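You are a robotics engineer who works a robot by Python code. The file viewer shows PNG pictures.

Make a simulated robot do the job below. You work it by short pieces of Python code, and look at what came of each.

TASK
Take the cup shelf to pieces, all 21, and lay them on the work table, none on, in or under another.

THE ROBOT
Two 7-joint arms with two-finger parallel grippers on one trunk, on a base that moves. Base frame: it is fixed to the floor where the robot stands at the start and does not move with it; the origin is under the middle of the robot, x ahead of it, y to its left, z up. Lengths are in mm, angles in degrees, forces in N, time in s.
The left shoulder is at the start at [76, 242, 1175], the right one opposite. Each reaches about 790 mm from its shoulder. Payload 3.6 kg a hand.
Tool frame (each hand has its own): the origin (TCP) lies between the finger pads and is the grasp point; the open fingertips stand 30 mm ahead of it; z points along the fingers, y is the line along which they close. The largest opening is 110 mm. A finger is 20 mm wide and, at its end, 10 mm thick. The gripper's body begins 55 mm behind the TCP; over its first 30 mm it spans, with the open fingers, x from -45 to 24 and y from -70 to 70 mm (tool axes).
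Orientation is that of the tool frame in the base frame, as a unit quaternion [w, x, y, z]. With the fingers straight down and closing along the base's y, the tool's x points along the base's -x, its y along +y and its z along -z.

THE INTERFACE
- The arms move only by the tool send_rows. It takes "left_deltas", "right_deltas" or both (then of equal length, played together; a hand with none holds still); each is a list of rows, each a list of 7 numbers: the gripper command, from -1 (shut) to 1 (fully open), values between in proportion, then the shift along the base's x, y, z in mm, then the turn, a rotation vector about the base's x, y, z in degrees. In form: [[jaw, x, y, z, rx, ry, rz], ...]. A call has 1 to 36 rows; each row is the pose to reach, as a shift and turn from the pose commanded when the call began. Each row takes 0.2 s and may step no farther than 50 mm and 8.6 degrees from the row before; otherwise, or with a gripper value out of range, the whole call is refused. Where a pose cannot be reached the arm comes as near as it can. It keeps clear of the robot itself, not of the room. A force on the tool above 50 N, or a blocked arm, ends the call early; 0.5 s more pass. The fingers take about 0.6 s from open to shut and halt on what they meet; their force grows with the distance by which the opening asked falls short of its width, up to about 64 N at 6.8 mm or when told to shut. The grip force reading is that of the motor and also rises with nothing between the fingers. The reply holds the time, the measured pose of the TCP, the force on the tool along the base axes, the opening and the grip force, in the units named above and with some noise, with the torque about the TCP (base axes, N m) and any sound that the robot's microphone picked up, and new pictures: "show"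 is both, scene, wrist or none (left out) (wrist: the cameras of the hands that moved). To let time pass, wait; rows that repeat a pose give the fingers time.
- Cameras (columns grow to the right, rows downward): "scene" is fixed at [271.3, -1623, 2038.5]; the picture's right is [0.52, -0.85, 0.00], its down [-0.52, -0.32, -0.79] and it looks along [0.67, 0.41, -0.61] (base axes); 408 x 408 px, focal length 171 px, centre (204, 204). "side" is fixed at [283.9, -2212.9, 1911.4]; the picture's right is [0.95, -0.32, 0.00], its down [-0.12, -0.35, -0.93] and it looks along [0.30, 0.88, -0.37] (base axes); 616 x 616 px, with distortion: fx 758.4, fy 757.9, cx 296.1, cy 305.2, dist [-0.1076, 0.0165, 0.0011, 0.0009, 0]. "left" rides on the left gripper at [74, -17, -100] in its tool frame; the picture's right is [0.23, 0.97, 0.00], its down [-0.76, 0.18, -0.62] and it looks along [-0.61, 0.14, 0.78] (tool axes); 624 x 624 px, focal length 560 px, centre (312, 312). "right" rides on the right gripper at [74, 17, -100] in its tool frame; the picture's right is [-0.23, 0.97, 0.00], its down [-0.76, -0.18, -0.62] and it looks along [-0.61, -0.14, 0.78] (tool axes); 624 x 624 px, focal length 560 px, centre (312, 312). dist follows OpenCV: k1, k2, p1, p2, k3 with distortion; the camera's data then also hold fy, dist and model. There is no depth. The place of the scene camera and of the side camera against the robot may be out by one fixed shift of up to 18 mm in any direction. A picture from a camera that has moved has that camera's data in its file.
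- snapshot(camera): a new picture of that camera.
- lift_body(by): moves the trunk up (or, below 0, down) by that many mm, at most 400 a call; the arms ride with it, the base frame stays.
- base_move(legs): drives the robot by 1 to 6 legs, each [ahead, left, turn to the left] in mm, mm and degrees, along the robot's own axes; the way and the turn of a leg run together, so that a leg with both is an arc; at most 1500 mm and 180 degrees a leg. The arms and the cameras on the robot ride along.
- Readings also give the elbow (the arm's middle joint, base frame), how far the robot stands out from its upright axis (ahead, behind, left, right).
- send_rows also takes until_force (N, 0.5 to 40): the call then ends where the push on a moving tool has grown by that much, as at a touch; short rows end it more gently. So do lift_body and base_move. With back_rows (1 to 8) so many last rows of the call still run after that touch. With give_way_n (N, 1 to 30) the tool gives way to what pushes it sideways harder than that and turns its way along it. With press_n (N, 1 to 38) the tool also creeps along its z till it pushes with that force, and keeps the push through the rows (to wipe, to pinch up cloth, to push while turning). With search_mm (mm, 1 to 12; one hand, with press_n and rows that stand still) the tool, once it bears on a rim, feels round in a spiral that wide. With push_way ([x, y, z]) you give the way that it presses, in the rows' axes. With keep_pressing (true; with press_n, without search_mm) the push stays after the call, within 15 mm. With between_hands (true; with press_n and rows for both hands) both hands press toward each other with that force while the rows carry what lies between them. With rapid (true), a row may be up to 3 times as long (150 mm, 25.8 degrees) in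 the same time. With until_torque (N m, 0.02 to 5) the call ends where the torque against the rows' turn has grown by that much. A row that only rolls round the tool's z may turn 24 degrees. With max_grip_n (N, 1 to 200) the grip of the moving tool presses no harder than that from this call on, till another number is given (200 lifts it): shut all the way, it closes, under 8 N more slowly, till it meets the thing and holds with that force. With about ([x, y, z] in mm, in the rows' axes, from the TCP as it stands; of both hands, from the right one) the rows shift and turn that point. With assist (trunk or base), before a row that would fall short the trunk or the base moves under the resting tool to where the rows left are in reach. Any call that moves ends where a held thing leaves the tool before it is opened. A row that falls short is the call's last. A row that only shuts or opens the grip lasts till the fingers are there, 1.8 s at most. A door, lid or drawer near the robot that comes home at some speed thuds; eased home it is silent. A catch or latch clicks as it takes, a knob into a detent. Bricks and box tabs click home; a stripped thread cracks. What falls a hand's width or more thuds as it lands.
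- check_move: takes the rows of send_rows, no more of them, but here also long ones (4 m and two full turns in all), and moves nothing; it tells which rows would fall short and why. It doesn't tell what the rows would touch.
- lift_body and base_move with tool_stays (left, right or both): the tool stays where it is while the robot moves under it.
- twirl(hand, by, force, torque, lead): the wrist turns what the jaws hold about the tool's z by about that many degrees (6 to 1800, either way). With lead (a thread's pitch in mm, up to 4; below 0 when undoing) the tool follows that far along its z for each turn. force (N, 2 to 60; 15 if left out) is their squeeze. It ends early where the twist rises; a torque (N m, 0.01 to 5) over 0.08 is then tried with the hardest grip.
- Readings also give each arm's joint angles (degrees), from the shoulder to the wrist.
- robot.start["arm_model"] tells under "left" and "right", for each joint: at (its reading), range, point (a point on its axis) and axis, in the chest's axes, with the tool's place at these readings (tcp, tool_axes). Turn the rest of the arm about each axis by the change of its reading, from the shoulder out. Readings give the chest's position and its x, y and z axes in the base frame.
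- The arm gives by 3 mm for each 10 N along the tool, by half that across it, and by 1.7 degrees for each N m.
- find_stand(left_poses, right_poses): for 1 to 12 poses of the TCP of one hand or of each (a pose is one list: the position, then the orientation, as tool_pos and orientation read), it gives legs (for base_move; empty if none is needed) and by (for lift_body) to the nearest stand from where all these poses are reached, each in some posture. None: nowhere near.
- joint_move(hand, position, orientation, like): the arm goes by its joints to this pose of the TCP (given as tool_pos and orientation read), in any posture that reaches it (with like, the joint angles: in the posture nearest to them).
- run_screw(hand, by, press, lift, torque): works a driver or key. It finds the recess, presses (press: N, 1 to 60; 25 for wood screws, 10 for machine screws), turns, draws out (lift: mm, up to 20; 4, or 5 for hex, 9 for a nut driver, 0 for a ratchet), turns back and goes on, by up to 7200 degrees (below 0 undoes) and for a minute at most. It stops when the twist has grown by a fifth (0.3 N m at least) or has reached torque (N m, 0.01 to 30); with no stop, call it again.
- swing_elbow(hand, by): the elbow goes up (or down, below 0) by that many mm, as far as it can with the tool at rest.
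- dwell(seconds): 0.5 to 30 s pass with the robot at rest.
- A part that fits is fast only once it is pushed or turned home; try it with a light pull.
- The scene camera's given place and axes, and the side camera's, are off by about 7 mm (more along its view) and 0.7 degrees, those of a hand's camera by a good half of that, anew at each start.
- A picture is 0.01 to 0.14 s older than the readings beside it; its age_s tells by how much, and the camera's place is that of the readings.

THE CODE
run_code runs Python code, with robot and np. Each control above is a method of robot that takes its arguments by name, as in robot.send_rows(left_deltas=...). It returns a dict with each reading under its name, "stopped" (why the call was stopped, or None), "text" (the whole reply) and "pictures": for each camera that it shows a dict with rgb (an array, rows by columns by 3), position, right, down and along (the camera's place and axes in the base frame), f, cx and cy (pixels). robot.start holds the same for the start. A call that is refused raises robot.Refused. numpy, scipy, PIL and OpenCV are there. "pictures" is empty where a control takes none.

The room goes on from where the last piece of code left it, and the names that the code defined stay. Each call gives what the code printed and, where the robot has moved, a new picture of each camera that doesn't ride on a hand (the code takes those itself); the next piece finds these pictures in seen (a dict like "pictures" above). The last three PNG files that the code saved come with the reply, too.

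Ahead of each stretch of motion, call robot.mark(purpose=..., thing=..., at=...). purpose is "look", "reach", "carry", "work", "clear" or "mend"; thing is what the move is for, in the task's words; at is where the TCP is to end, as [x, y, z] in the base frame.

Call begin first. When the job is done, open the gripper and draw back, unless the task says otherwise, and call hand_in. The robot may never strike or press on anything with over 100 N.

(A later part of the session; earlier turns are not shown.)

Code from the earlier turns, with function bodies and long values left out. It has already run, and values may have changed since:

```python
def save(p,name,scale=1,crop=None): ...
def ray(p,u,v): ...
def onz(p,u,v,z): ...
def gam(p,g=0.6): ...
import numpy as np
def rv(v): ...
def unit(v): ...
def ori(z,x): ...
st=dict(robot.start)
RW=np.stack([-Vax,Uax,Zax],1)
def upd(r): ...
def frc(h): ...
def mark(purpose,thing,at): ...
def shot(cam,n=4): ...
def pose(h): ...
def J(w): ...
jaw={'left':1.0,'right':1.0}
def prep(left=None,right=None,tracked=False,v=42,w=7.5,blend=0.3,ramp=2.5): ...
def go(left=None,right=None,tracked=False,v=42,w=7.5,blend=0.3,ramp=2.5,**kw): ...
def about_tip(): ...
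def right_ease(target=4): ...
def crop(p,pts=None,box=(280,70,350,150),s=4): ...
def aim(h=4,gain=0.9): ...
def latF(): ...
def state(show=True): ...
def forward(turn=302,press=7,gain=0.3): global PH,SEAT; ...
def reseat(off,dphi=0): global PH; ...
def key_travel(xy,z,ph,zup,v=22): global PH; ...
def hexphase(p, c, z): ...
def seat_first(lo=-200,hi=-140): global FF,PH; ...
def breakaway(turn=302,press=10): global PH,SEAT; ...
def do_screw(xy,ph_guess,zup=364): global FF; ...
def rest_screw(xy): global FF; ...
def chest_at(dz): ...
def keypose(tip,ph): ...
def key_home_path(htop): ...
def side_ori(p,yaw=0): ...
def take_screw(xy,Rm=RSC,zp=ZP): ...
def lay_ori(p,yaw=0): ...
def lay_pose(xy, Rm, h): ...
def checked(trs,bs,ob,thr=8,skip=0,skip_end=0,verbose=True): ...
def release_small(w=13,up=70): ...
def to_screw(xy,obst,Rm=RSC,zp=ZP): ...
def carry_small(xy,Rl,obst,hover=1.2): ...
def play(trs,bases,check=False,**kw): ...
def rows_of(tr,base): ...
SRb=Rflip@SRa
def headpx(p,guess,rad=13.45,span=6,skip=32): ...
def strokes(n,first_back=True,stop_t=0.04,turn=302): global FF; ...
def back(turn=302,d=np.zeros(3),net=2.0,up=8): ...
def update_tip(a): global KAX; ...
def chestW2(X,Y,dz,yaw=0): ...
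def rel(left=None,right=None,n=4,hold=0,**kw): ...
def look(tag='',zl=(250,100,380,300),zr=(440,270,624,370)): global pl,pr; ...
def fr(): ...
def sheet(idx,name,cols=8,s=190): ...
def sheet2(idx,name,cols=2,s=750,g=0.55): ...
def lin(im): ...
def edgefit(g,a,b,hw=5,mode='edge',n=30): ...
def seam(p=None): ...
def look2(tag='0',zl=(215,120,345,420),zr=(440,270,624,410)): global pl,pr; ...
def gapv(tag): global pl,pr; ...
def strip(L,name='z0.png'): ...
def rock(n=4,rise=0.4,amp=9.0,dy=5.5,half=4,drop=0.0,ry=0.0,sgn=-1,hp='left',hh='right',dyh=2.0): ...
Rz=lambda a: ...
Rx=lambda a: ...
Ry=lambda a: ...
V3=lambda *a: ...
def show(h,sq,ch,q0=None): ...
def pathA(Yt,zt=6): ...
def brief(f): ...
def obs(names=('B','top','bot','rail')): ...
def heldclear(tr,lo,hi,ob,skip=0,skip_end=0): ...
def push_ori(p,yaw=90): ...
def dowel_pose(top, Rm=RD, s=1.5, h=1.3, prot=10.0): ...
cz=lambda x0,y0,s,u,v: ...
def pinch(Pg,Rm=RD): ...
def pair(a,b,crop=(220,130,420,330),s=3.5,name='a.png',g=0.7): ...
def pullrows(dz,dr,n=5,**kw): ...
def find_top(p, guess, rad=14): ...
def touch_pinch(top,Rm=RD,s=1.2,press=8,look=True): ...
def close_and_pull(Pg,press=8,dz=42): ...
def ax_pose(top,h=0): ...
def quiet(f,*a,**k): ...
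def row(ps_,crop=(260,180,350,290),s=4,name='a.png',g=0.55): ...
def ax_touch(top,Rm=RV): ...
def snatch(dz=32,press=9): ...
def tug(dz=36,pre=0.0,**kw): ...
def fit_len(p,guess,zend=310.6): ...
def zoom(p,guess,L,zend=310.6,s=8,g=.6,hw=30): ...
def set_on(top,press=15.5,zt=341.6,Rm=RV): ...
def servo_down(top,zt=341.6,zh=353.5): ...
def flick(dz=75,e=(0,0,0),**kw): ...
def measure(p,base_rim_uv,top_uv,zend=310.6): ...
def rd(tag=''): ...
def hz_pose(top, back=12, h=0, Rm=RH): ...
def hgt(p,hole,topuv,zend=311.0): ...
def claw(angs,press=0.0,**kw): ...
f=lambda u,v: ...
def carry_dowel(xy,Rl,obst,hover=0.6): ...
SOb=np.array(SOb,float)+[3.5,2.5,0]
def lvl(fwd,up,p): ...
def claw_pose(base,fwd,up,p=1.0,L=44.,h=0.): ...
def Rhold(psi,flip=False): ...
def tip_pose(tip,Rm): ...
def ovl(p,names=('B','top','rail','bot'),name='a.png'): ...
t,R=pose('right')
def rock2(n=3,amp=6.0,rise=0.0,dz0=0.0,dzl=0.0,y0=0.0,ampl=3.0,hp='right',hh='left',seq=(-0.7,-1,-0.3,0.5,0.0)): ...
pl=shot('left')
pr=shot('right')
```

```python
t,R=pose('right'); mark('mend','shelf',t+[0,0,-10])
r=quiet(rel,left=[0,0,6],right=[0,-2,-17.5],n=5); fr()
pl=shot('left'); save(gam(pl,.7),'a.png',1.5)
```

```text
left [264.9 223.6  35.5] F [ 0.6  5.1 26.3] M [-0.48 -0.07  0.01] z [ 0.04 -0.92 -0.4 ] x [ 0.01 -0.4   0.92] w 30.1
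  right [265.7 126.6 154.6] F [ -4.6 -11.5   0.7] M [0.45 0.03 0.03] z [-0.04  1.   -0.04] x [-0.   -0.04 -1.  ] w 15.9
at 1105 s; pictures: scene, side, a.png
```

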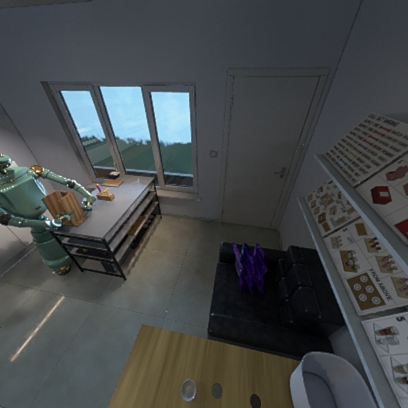

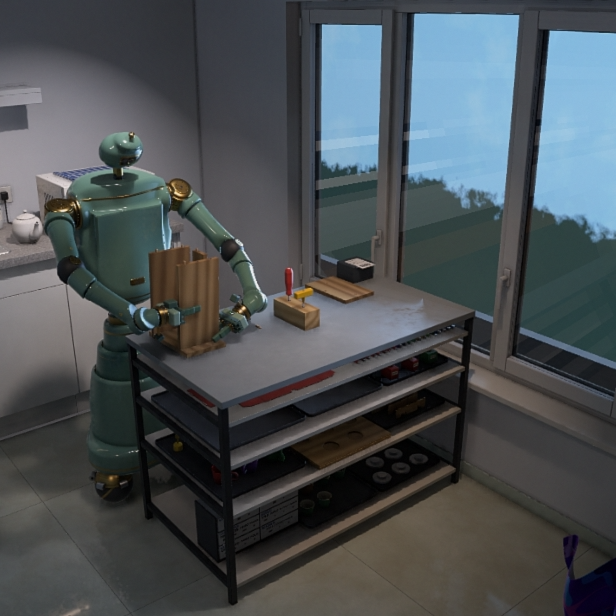

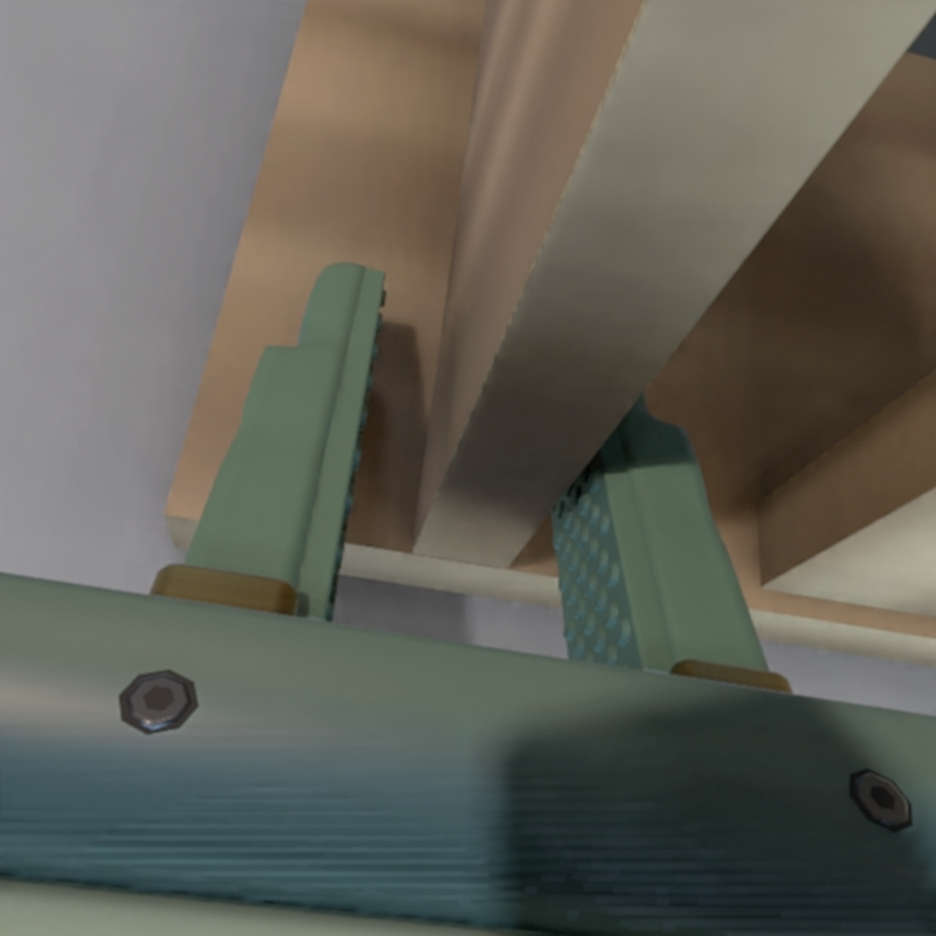

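```python
r=quiet(rel,right=[0,-8,-4],n=3); fr()
pl=shot('left'); save(gam(pl,.7),'a.png',1.5); pr=shot('right'); save(gam(pr,.7),'b.png',1.5)
```

```text
left [265.2 222.7  34.2] F [-0.   2.6 24.2] M [-0.49 -0.05 -0.02] z [ 0.04 -0.92 -0.4 ] x [ 0.01 -0.4   0.92] w 30.1
  right [265.5 121.4 149.1] F [-2.7 -5.9 -0.3] M [1.1  0.01 0.14] z [-0.04  1.   -0.02] x [-0.   -0.02 -1.  ] w 16.0
at 1105 s; pictures: scene, side, a.png, b.png
```

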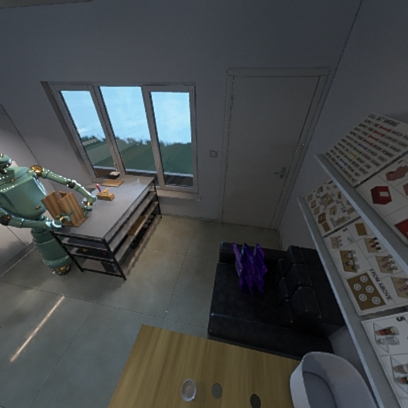

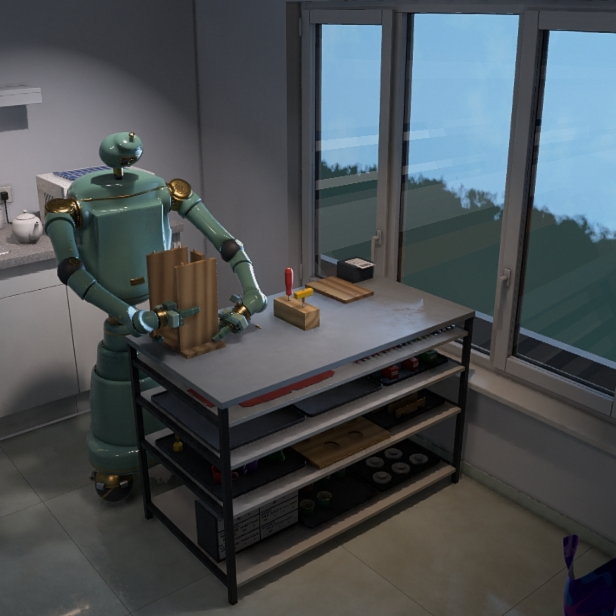

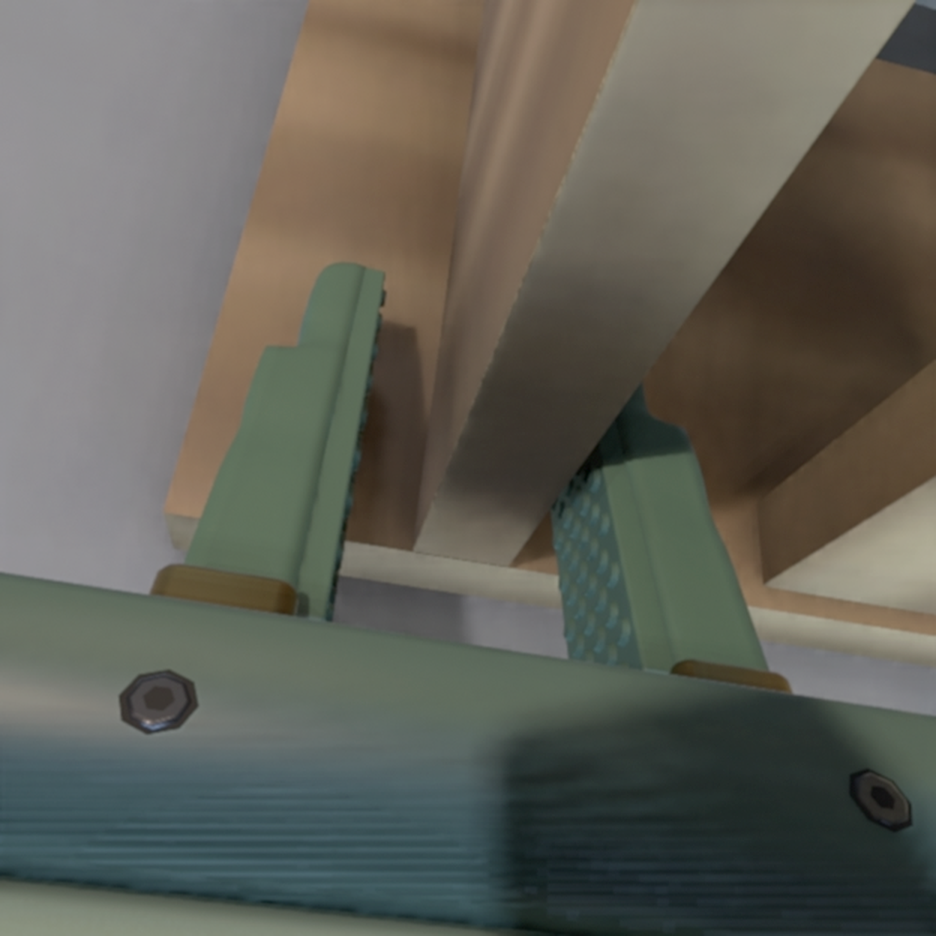

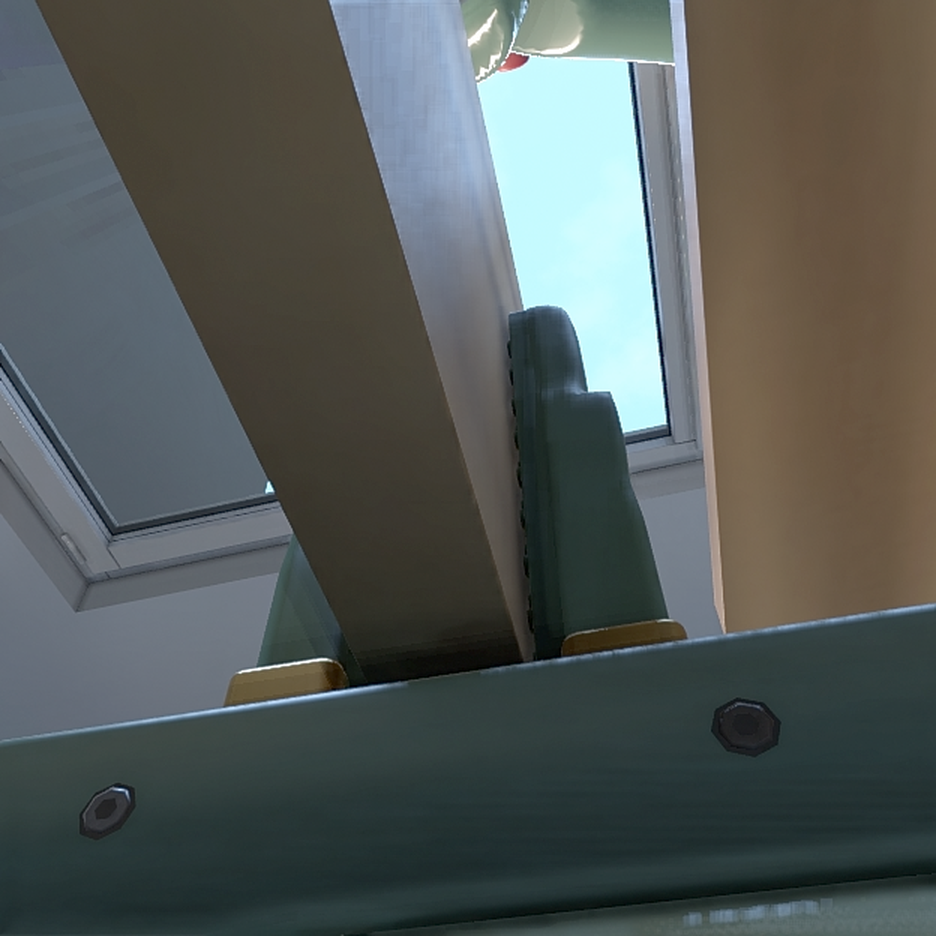

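```python
ft=(onz(pl,*f(414,551),12.6)+onz(pl,*f(510,566),12.6))/2; c1=onz(pl,*f(166,514),12.6); c2=onz(pl,*f(936,632),12.6); print(ft,c1,c2)
yw=2.3
def set_frame(foot,yw):
    # foot: middle of the far shelf's back edge at the panel
    global SOb,SRb
    SRb=Rz(yw)@np.array([[0,0,1.],[1,0,0],[0,1,0]]); SOb=V3(foot[0],foot[1],-3.42)-Rz(yw)@V3(200.2,157,0)
set_frame(ft,yw)
fw=Rz(yw)@V3(0,1,0); UP=V3(0,0,1)
base=V3(ft[0],ft[1],311.0)-fw*129.5; print(base)
Pc,Rc_=claw_pose(base,fw,UP,1.0)
t,R=pose('right'); mark('clear','shelf',t-fw*85)
jaw['right']=J(30); r=quiet(rel,right=[0.8,0,0],n=1); fr()
t,R=pose('right'); mark('reach','dowel',Pc)
Rr=lambda a: rv(fw*a)@ori(fw,[0,0,-1])
wl=[(t-fw*60+[0,0,8],Rr(0),J(32)),(t-fw*100+[0,0,45],Rr(-25),J(30)),(t-fw*105+[0,0,120],Rr(-100),J(26)),(Pc-fw*72+[0,0,12],Rr(-165),J(22)),(Pc-fw*30+[0,0,19],Rc_,J(20))]
trs,bs=prep(right=wl,v=38,ramp=2)
if checked(trs,bs,obs(),thr=4,skip=3): play(trs,bs)
pr=shot('right'); ovl(pr); save(gam(pr,.7),'b.png',1.5); fr()
```

```text
[260.15 230.43  12.6 ] [307.28 232.93  12.6 ] [173.7  226.26  12.6 ]
[265.34 101.03 311.  ]
  left [265.2 222.6  34. ] F [-0.7  1.4 23.7] M [-0.51 -0.04 -0.02] z [ 0.04 -0.92 -0.4 ] x [ 0.01 -0.4   0.92] w 30.1
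  right [266.9 121.6 141.3] F [ 0.5 -0.5 -0.3] M [-0.03 -0.01 -0.03] z [-0.04  1.   -0.07] x [-0.   -0.07 -1.  ] w 30.0
right 28 margin 44 err 0.0 [ 64.  30. -51.  80. -60.  68. -92.] [(('finger', 'top'), 0.3, 21), (('body', 'top'), 45.7, 24)]
  left [265.2 222.6  34. ] F [-0.7  1.4 23.7] M [-0.51 -0.04 -0.02] z [ 0.04 -0.92 -0.4 ] x [ 0.01 -0.4   0.92] w 30.1
  right [266.9 121.6 141.3] F [ 0.5 -0.5 -0.3] M [-0.03 -0.01 -0.03] z [-0.04  1.   -0.07] x [-0.   -0.07 -1.  ] w 30.0
at 1107 s; pictures: scene, side, a.png, b.png
```

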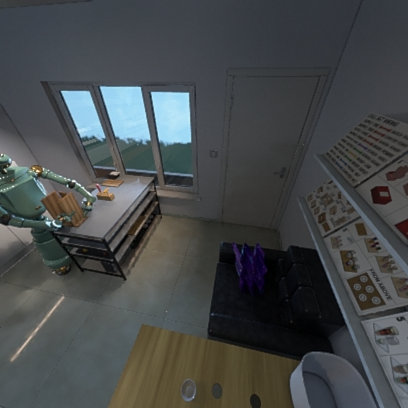

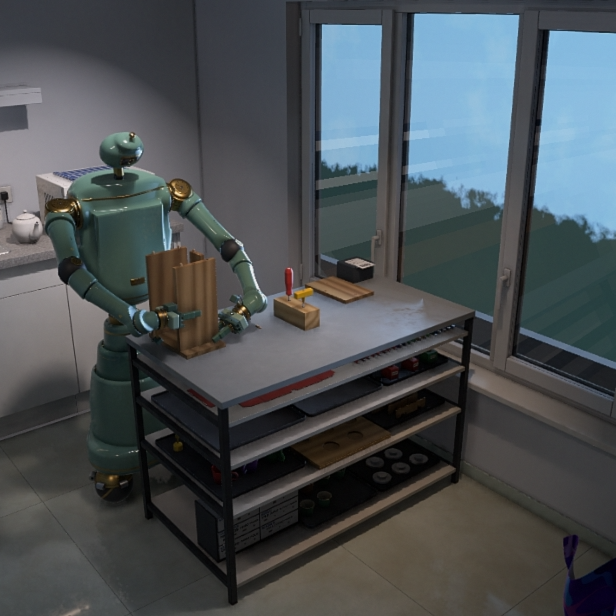

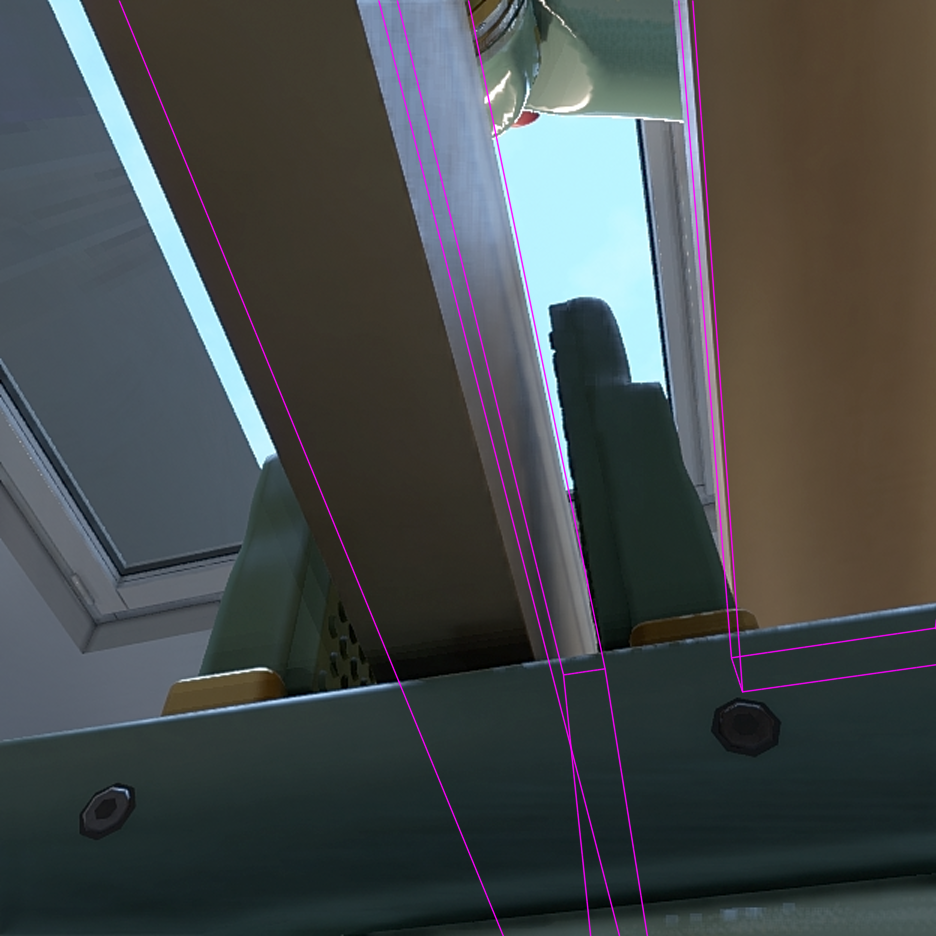

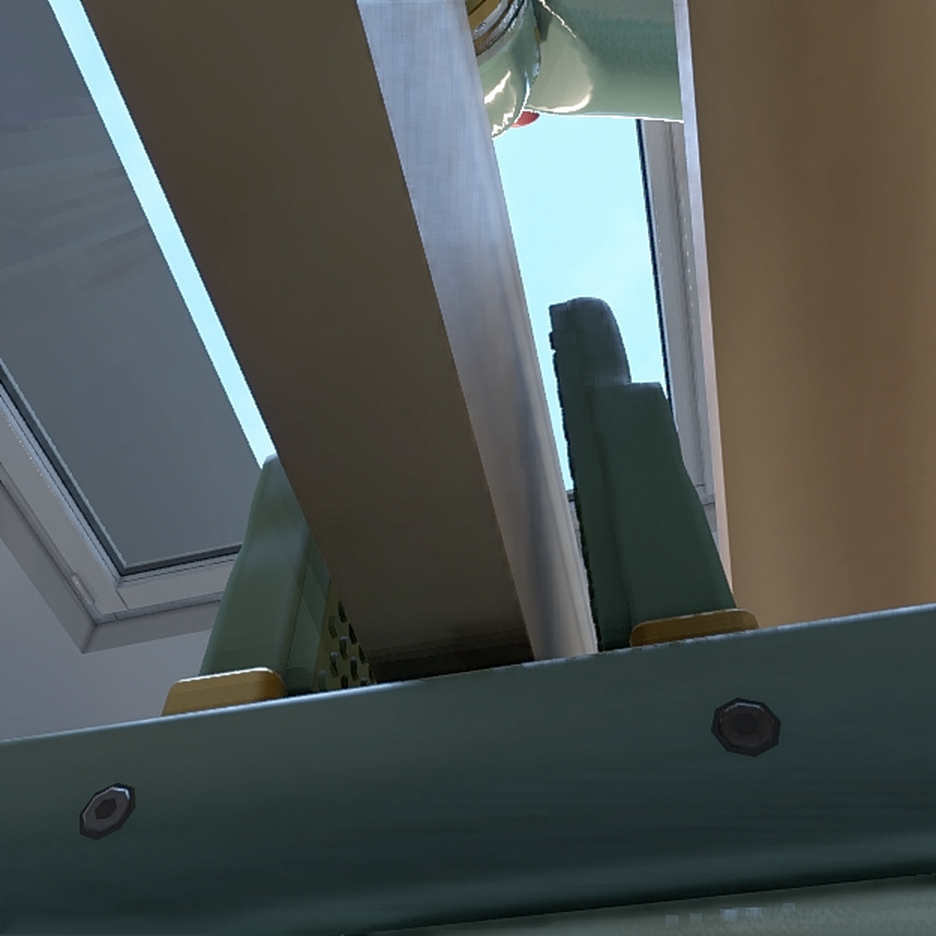

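```python
wl=[(t-fw*60+[0,0,8],Rr(0),J(32)),(t-fw*100+[0,0,45],Rr(-25),J(30)),(t-fw*105+[0,0,125],Rr(-100),J(26)),(Pc-fw*86+[0,0,22],Rr(-168),J(22)),(Pc-fw*30+[0,0,20],Rc_,J(20))]
trs,bs=prep(right=wl,v=38,ramp=2)
if checked(trs,bs,obs(),thr=4,skip=3): play(trs,bs)
pr=shot('right'); ovl(pr); save(gam(pr,.7),'b.png',1.5); fr()
```

```text
right 28 margin 44 err 0.0 [ 64.  30. -51.  80. -60.  68. -91.] [(('finger', 'top'), 3.3, 0), (('body', 'top'), 45.7, 24)]
  left [265.2 222.6  34. ] F [-0.7  1.4 23.7] M [-0.51 -0.04 -0.02] z [ 0.04 -0.92 -0.4 ] x [ 0.01 -0.4   0.92] w 30.1
  right [266.9 121.6 141.3] F [ 0.5 -0.5 -0.3] M [-0.03 -0.01 -0.03] z [-0.04  1.   -0.07] x [-0.   -0.07 -1.  ] w 30.0
at 1107 s; pictures: scene, side, a.png, b.png
```

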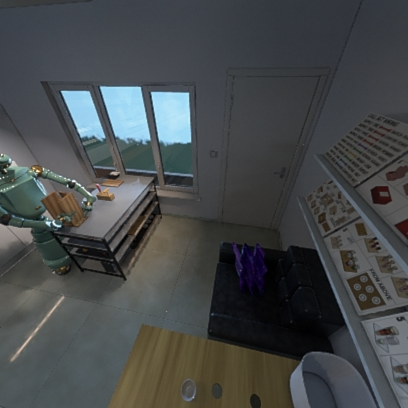

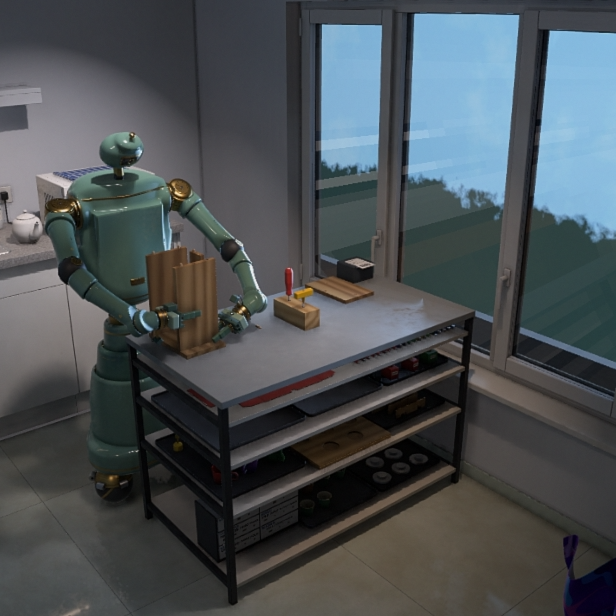

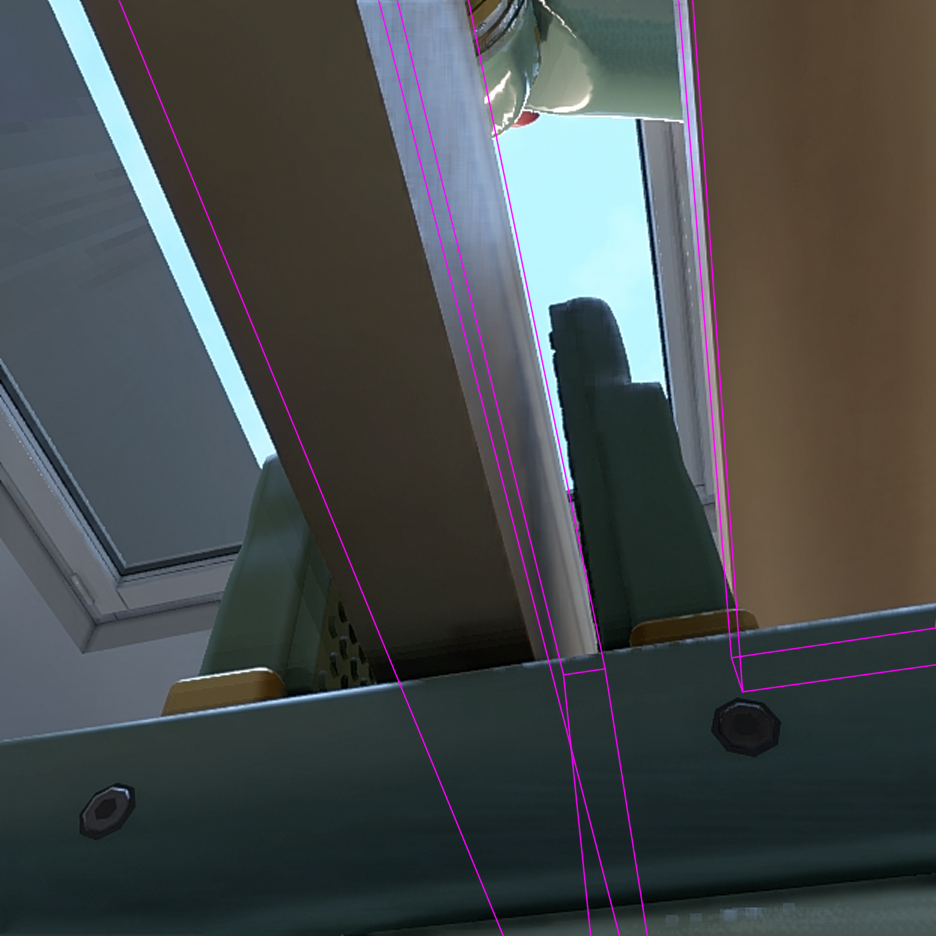

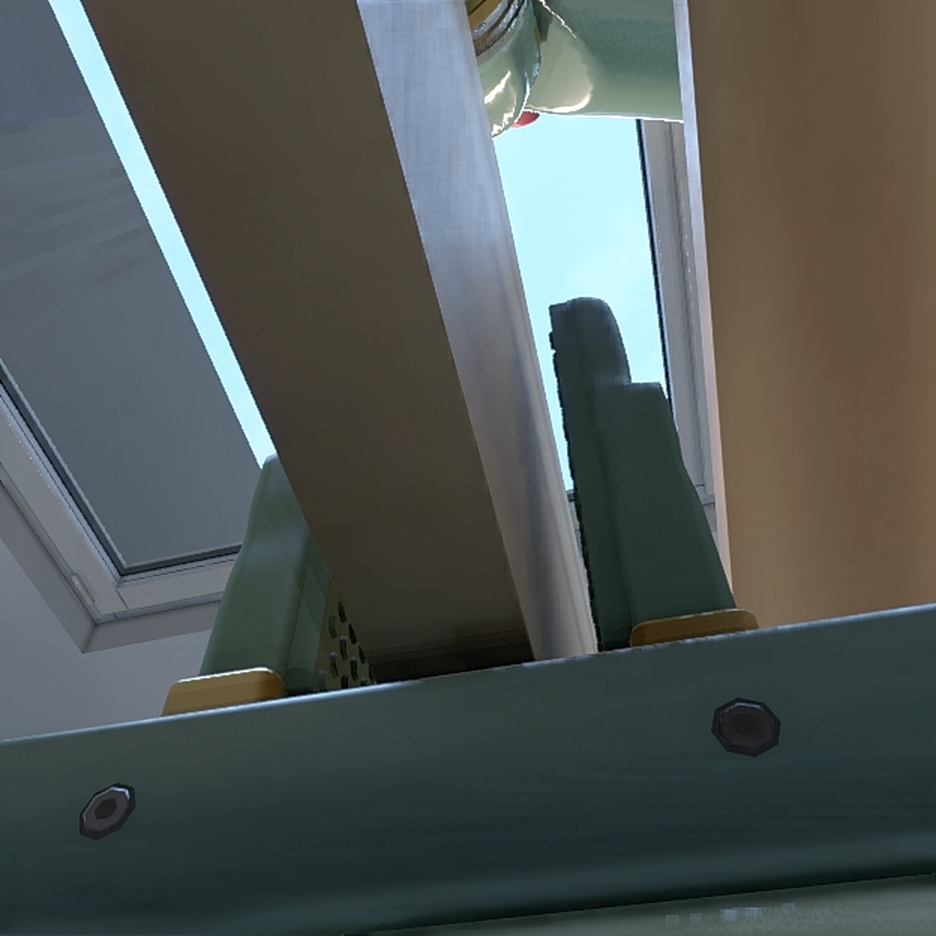

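```python
if checked(trs,bs,obs(),thr=3,skip=3): play(trs,bs)
pr=shot('right'); ovl(pr); save(gam(pr,.7),'b.png',1.5); fr()
```

```text
right 28 margin 44 err 0.0 [ 64.  30. -51.  80. -60.  68. -91.] [(('finger', 'top'), 3.3, 0), (('body', 'top'), 45.7, 24)]
  left [265.2 222.6  34. ] F [ 0.1  1.7 23.8] M [-0.51  0.   -0.02] z [ 0.04 -0.92 -0.4 ] x [ 0.01 -0.4   0.92] w 30.1
  right [265.4  85.5 339.6] F [ 0.4  0.4 -0.2] M [-0.04  0.04  0.  ] z [-0.04  1.   -0.02] x [-0.    0.02  1.  ] w 20.9
at 1113 s; pictures: scene, side, a.png, b.png
```

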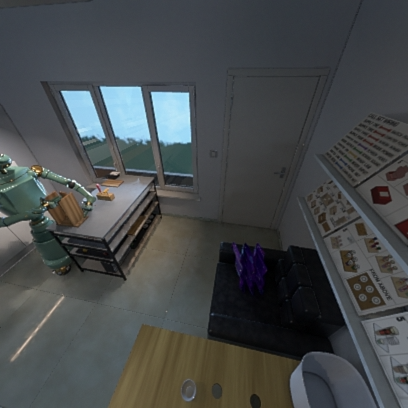

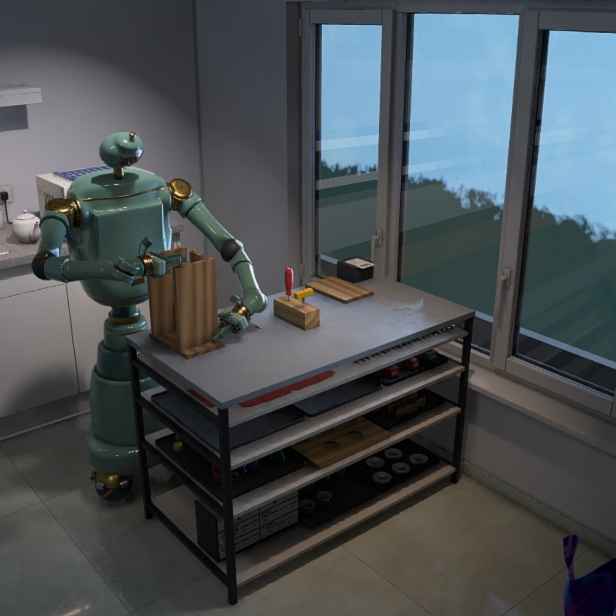

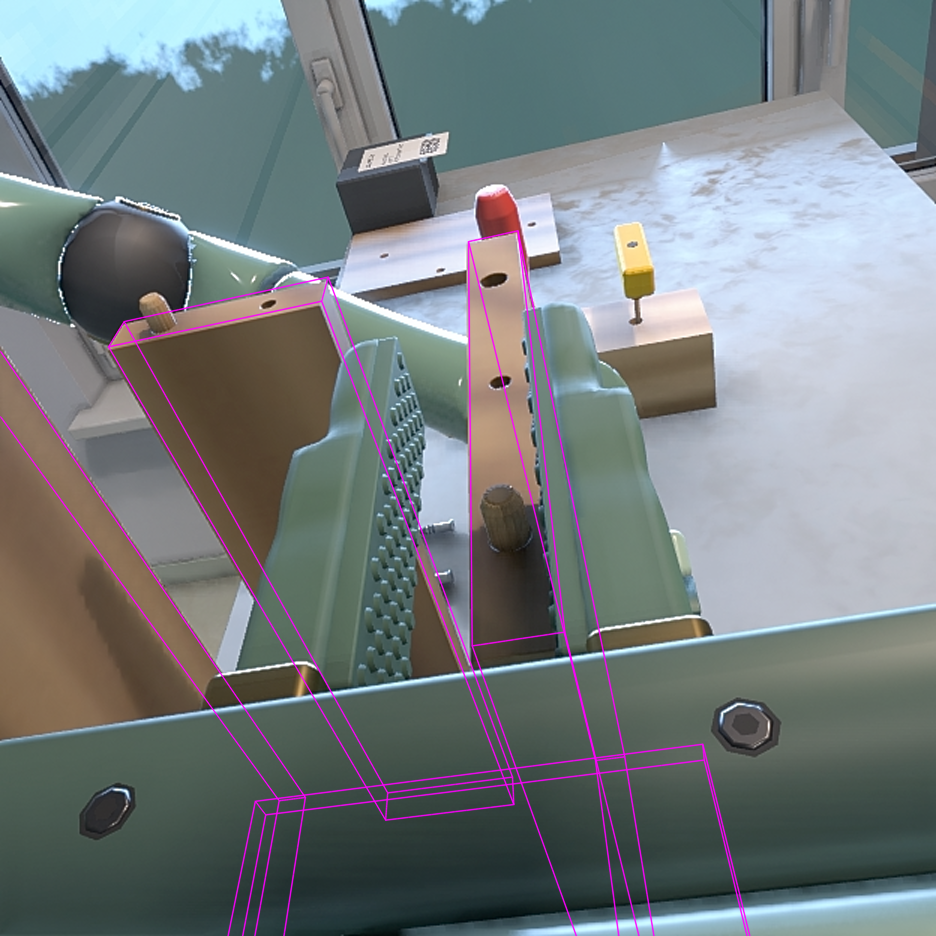

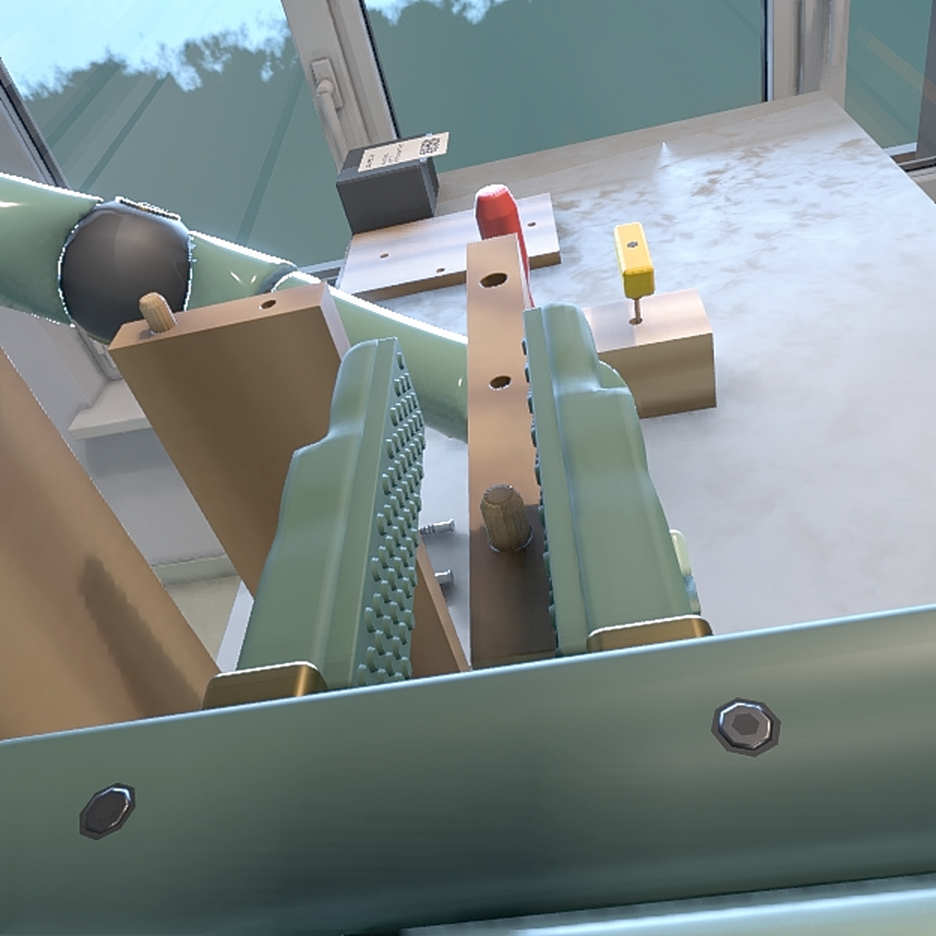

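```python
DW={}
def claw_in(h,base,fwd,up,ob,L=44.,pre=None):
    Pc,Rm=claw_pose(base,fwd,up,1.0,L); up=unit(np.array(up,float)); fwd=unit(np.array(fwd,float))
    DW.update(h=h,base=np.array(base),fwd=fwd,up=up,L=L)
    mark('reach','dowel',Pc)
    wl=(pre or [])+[(Pc-fwd*2+up*15,Rm,J(18)),(Pc+up*5,Rm,J(14))]
    trs,bs=prep(**{h:wl},v=[24]*len(pre or [])+[16,8],ramp=1.5,blend=0.25)
    if not checked(trs,bs,ob,thr=4): return None
    play(trs,bs)
    r=quiet(go,**{h:[(Pc-up*7,Rm,J(13))]},v=2.8,ramp=1,blend=0.1,until_force=2.5)
    t,R=pose(h); print('touch',bool(r['stopped']),'err in tool axes',(Rm.T@(t-Pc)).round(1),frc(h)); DW['touch']=(t,R)
    p=shot(h); save(gam(p,.7),'a.png',1.5); return p
tp=onz(pr,*f(500,494),321); rim=onz(pr,*f(511,551),311); h1=onz(pr,*f(500,382),311); h2=onz(pr,*f(494,280),311); print(tp,rim,h1,h2)
fw=unit(h2-(rim+[0,4,0])); print(fw)
base=(tp-[0,0,10]+rim+[-.5,4,0])/2
p=claw_in('right',base,Rz(2.3)@V3(0,1,0),UP,obs(('B','bot','rail'))); fr()
```

```text
[265.02 101.77 321.  ] [265.08  96.93 311.  ] [262.63 152.8  311.  ] [260.55 204.47 311.  ]
[-0.04  1.    0.  ]
right 5 margin 53 err 0.0 [ 69.  30. -62.  79. -50.  60. -95.] []
touch True err in tool axes [-0.2  2.2 -0.7] [-0.15  0.48  1.7 ]
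  left [267.9 223.2  34.4] F [ 0.  -0.8  3.1] M [-0.03  0.02 -0.01] z [ 0.04 -0.92 -0.39] x [ 0.01 -0.39  0.92] w 30.1
  right [266.4 114.2 320.6] F [-0.1  0.5  1.7] M [0.03 0.01 0.02] z [-0.04  1.   -0.01] x [0.   0.01 1.  ] w 14.0
at 1116 s; pictures: scene, side, a.png
```

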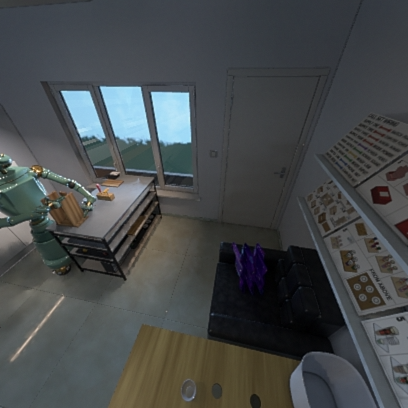

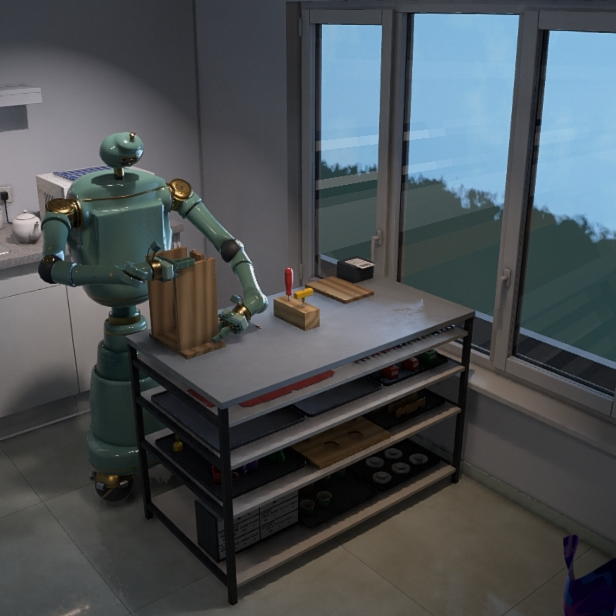

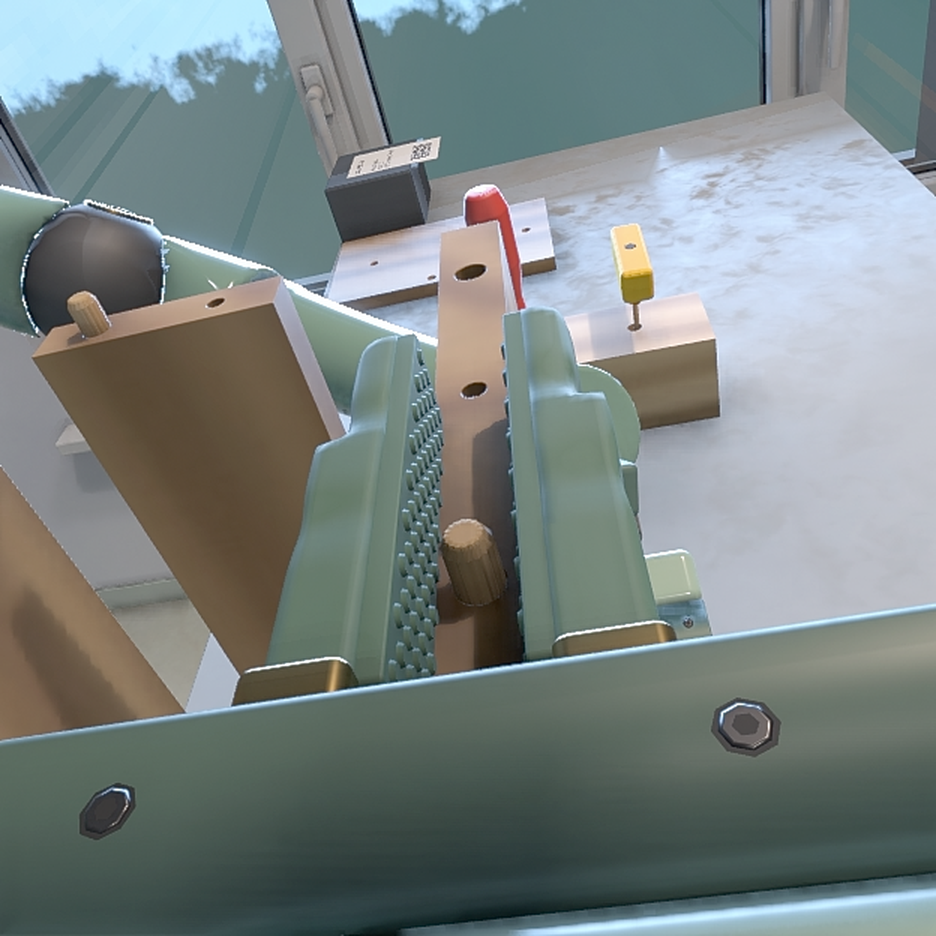

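```python
def lat(h,p,uv,hgt_=10.0):
    # the dowel's top in the tool's axes
    t,R=pose(h); o,d=ray(p,*uv); n=DW['up']; e=t+R@np.array([-10,0,30.]); s=((e+n*hgt_-o)@n)/(d@n); return R.T@(o+d*s-t)
def claw_do(h,dy=0.0,ang=20.,press=4.5,press2=3.5,**kw):
    t,R=pose(h); mark('work','dowel',t+R@np.array([10,0,5.])); jaw[h]=-1
    quiet(rel,**{h:R@np.array([-press,dy,0])},n=2); w0=st[h+'_gripper_width']; print('pinch',w0,frc(h).round(1))
    if w0<4.5: print('no dowel'); return None
    t,R=pose(h); piv=R@np.array([-10,0,30.]); ax=-R[:,1]; d=piv-rv(ax*ang)@piv-DW['up']*press2
    r=upd(robot.send_rows(**{h+'_deltas':[[-1]+[float(x) for x in np.r_[RW@d,RW@(ax*ang)]]]},rapid=True,**kw))
    print(r['stopped'],[l for l in r['text'].split('\n') if 'sound' in l or 'stop' in l]); fr()
    p=shot(h); save(gam(p,.7),'a.png',1.5); return p
e=lat('right',p,f(464,531)); print(e)
t,R=pose('left'); mark('work','side panel',t+[0,-14,0])
jl=jaw['left']; rows=[[jl]+[float(x) for x in RW@V3(*d)]+[0,0,0] for d in((-1,-2,2.5),(-1.5,-12,2.5),(-1.5,-14,-1),(-1.5,-14,-6),(-1.5,-14,-10))]
upd(robot.send_rows(left_deltas=rows)); fr()
p=claw_do('right',dy=float(e[1]))
```

```text
[ -0.51  -1.41 -12.17]
  left [266.3 209.6  32.9] F [ 0.4 -0.3 23.4] M [-0.57  0.13 -0.03] z [ 0.03 -0.93 -0.38] x [ 0.01 -0.38  0.93] w 30.1
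  right [265.7 113.4 321.7] F [1.  0.6 2.5] M [ 0.08 -0.01 -0.03] z [-0.03  1.   -0.02] x [0.   0.02 1.  ] w 14.1
pinch 5.8 [ 3.7 -0.4 12.7]
None ['stops so far: 1, the hardest at 53 N']
  left [264.9 207.8  33.1] F [-0.7  0.5 22.8] M [-0.51  0.17  0.  ] z [ 0.03 -0.93 -0.38] x [ 0.01 -0.38  0.93] w 30.1
  right [264.3 116.  330. ] F [ 3.  -3.1 14.6] M [ 1.26  0.04 -0.02] z [-0.03  0.95 -0.32] x [-0.01  0.32  0.95] w 5.9
at 1119 s; pictures: scene, side, a.png
```

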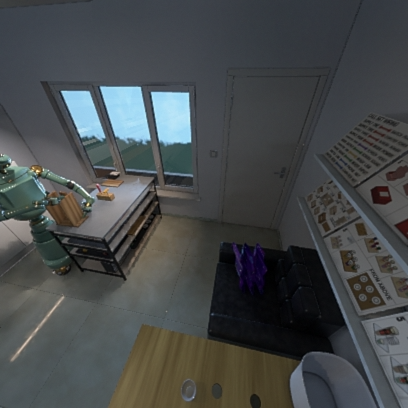

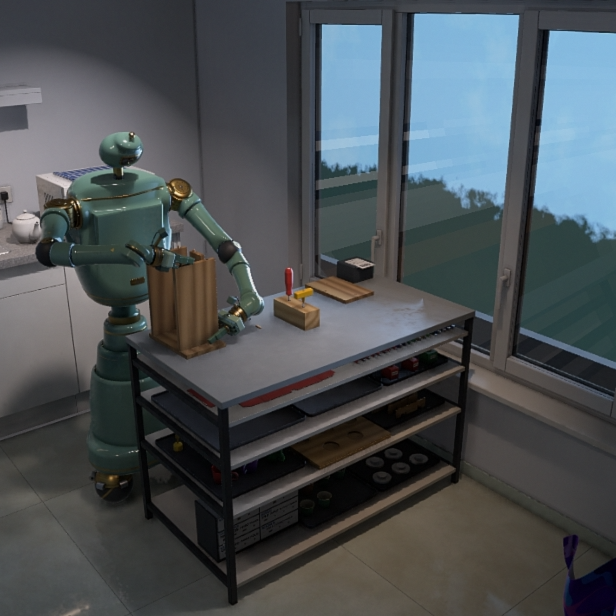

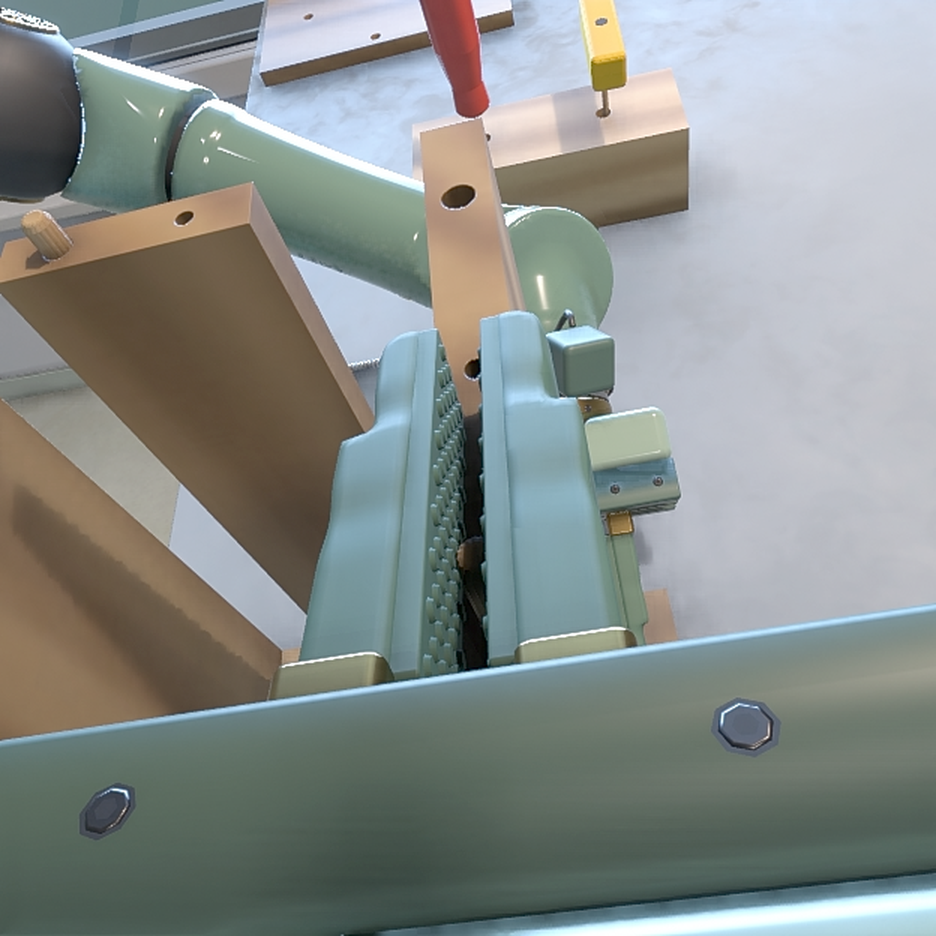

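```python
def slide_back(h,e,ob,rise=10.0,p_=10.):
    t0,R0=DW['touch']; up=DW['up']; fwd=DW['fwd']
    a=t0+R0@np.array([-10,e[1],e[2]]); a=a+up*((t0+R0@np.array([-10,0,30.])-a)@up); DW['axis']=a
    Pt,Rm=claw_pose(a,fwd,up,p_,L=4.5,h=3.0); mark('reach','dowel',Pt)
    jaw[h]=J(13); quiet(rel,**{h:up*rise},n=1)
    trs,bs=prep(**{h:[(Pt,Rm,J(13))]},v=16,ramp=1.5)
    if checked(trs,bs,ob,thr=4,verbose=False): play(trs,bs)
    print('err',(pose(h)[0]-Pt).round(1),frc(h).round(1))
    p=shot(h); save(gam(p,.7),'a.png',1.5); return p
p=slide_back('right',e,obs(('B','bot','rail'))); fr()
```

```text
STOP: stopped in row 4 (right hand): the held thing left the tool; the commanded pose is now the measured one
err [-1.6 30.   6.6] [0.7 0.3 0.3]
  left [267.1 208.8  33.1] F [ 0.  -0.5  2.7] M [-0.06  0.09  0.01] z [ 0.03 -0.93 -0.37] x [ 0.01 -0.37  0.93] w 30.1
  right [266.6 108.5 335.3] F [0.7 0.3 0.3] M [ 0.01 -0.   -0.01] z [-0.03  0.95 -0.3 ] x [-0.01  0.3   0.95] w 12.9
at 1121 s; pictures: scene, side, a.png
```

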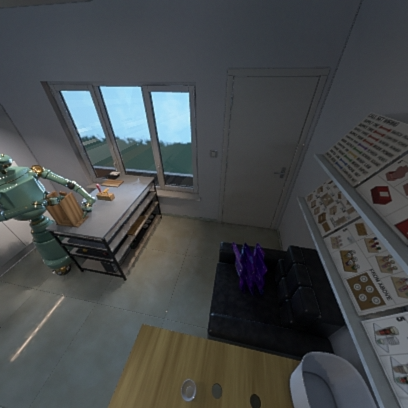

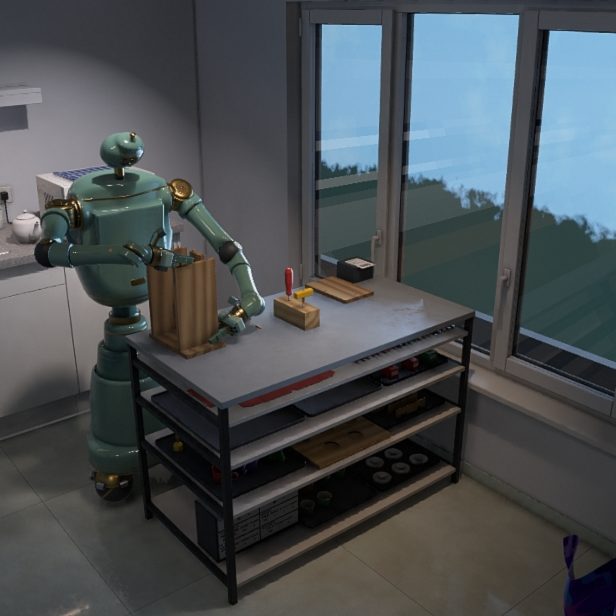

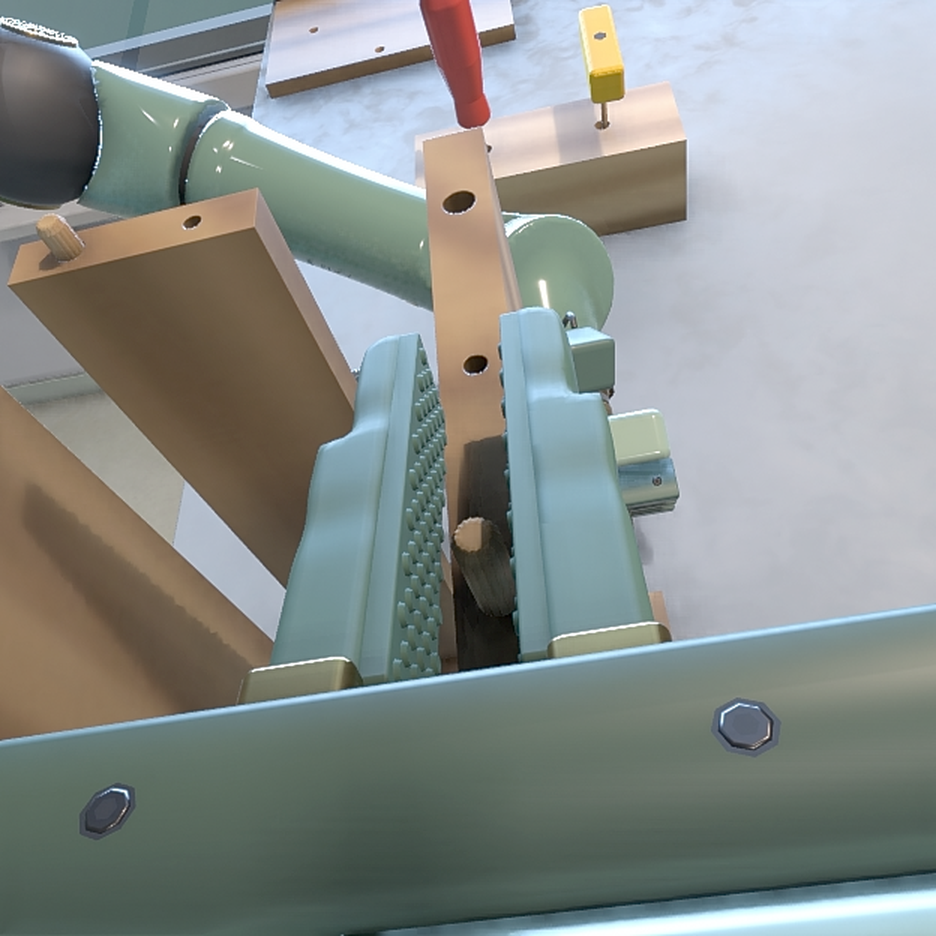

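```python
Pt,Rm=claw_pose(DW['axis'],DW['fwd'],UP,10,L=4.5,h=3.0); mark('reach','dowel',Pt)
t,R=pose('left')
trs,bs=prep(left=[(t+[0,0,-8.5],R,jaw['left'])],right=[(Pt,Rm,J(13))],v=16,ramp=1.5)
play(trs,bs); print('err',(pose('right')[0]-Pt).round(1)); fr()
p=shot('right'); save(gam(p,.7),'a.png',1.5)
```

```text
err [-0.5 -0.5 -0.3]
  left [267.4 208.2  32.3] F [-0.8 -0.8 20.2] M [-0.53  0.1   0.02] z [ 0.03 -0.94 -0.35] x [ 0.01 -0.35  0.94] w 30.1
  right [266.3  76.8 328.1] F [-0.1  0.3 -0.3] M [-0.01  0.01  0.  ] z [-0.03  0.98 -0.17] x [-0.01  0.17  0.98] w 12.9
at 1123 s; pictures: scene, side, a.png
```

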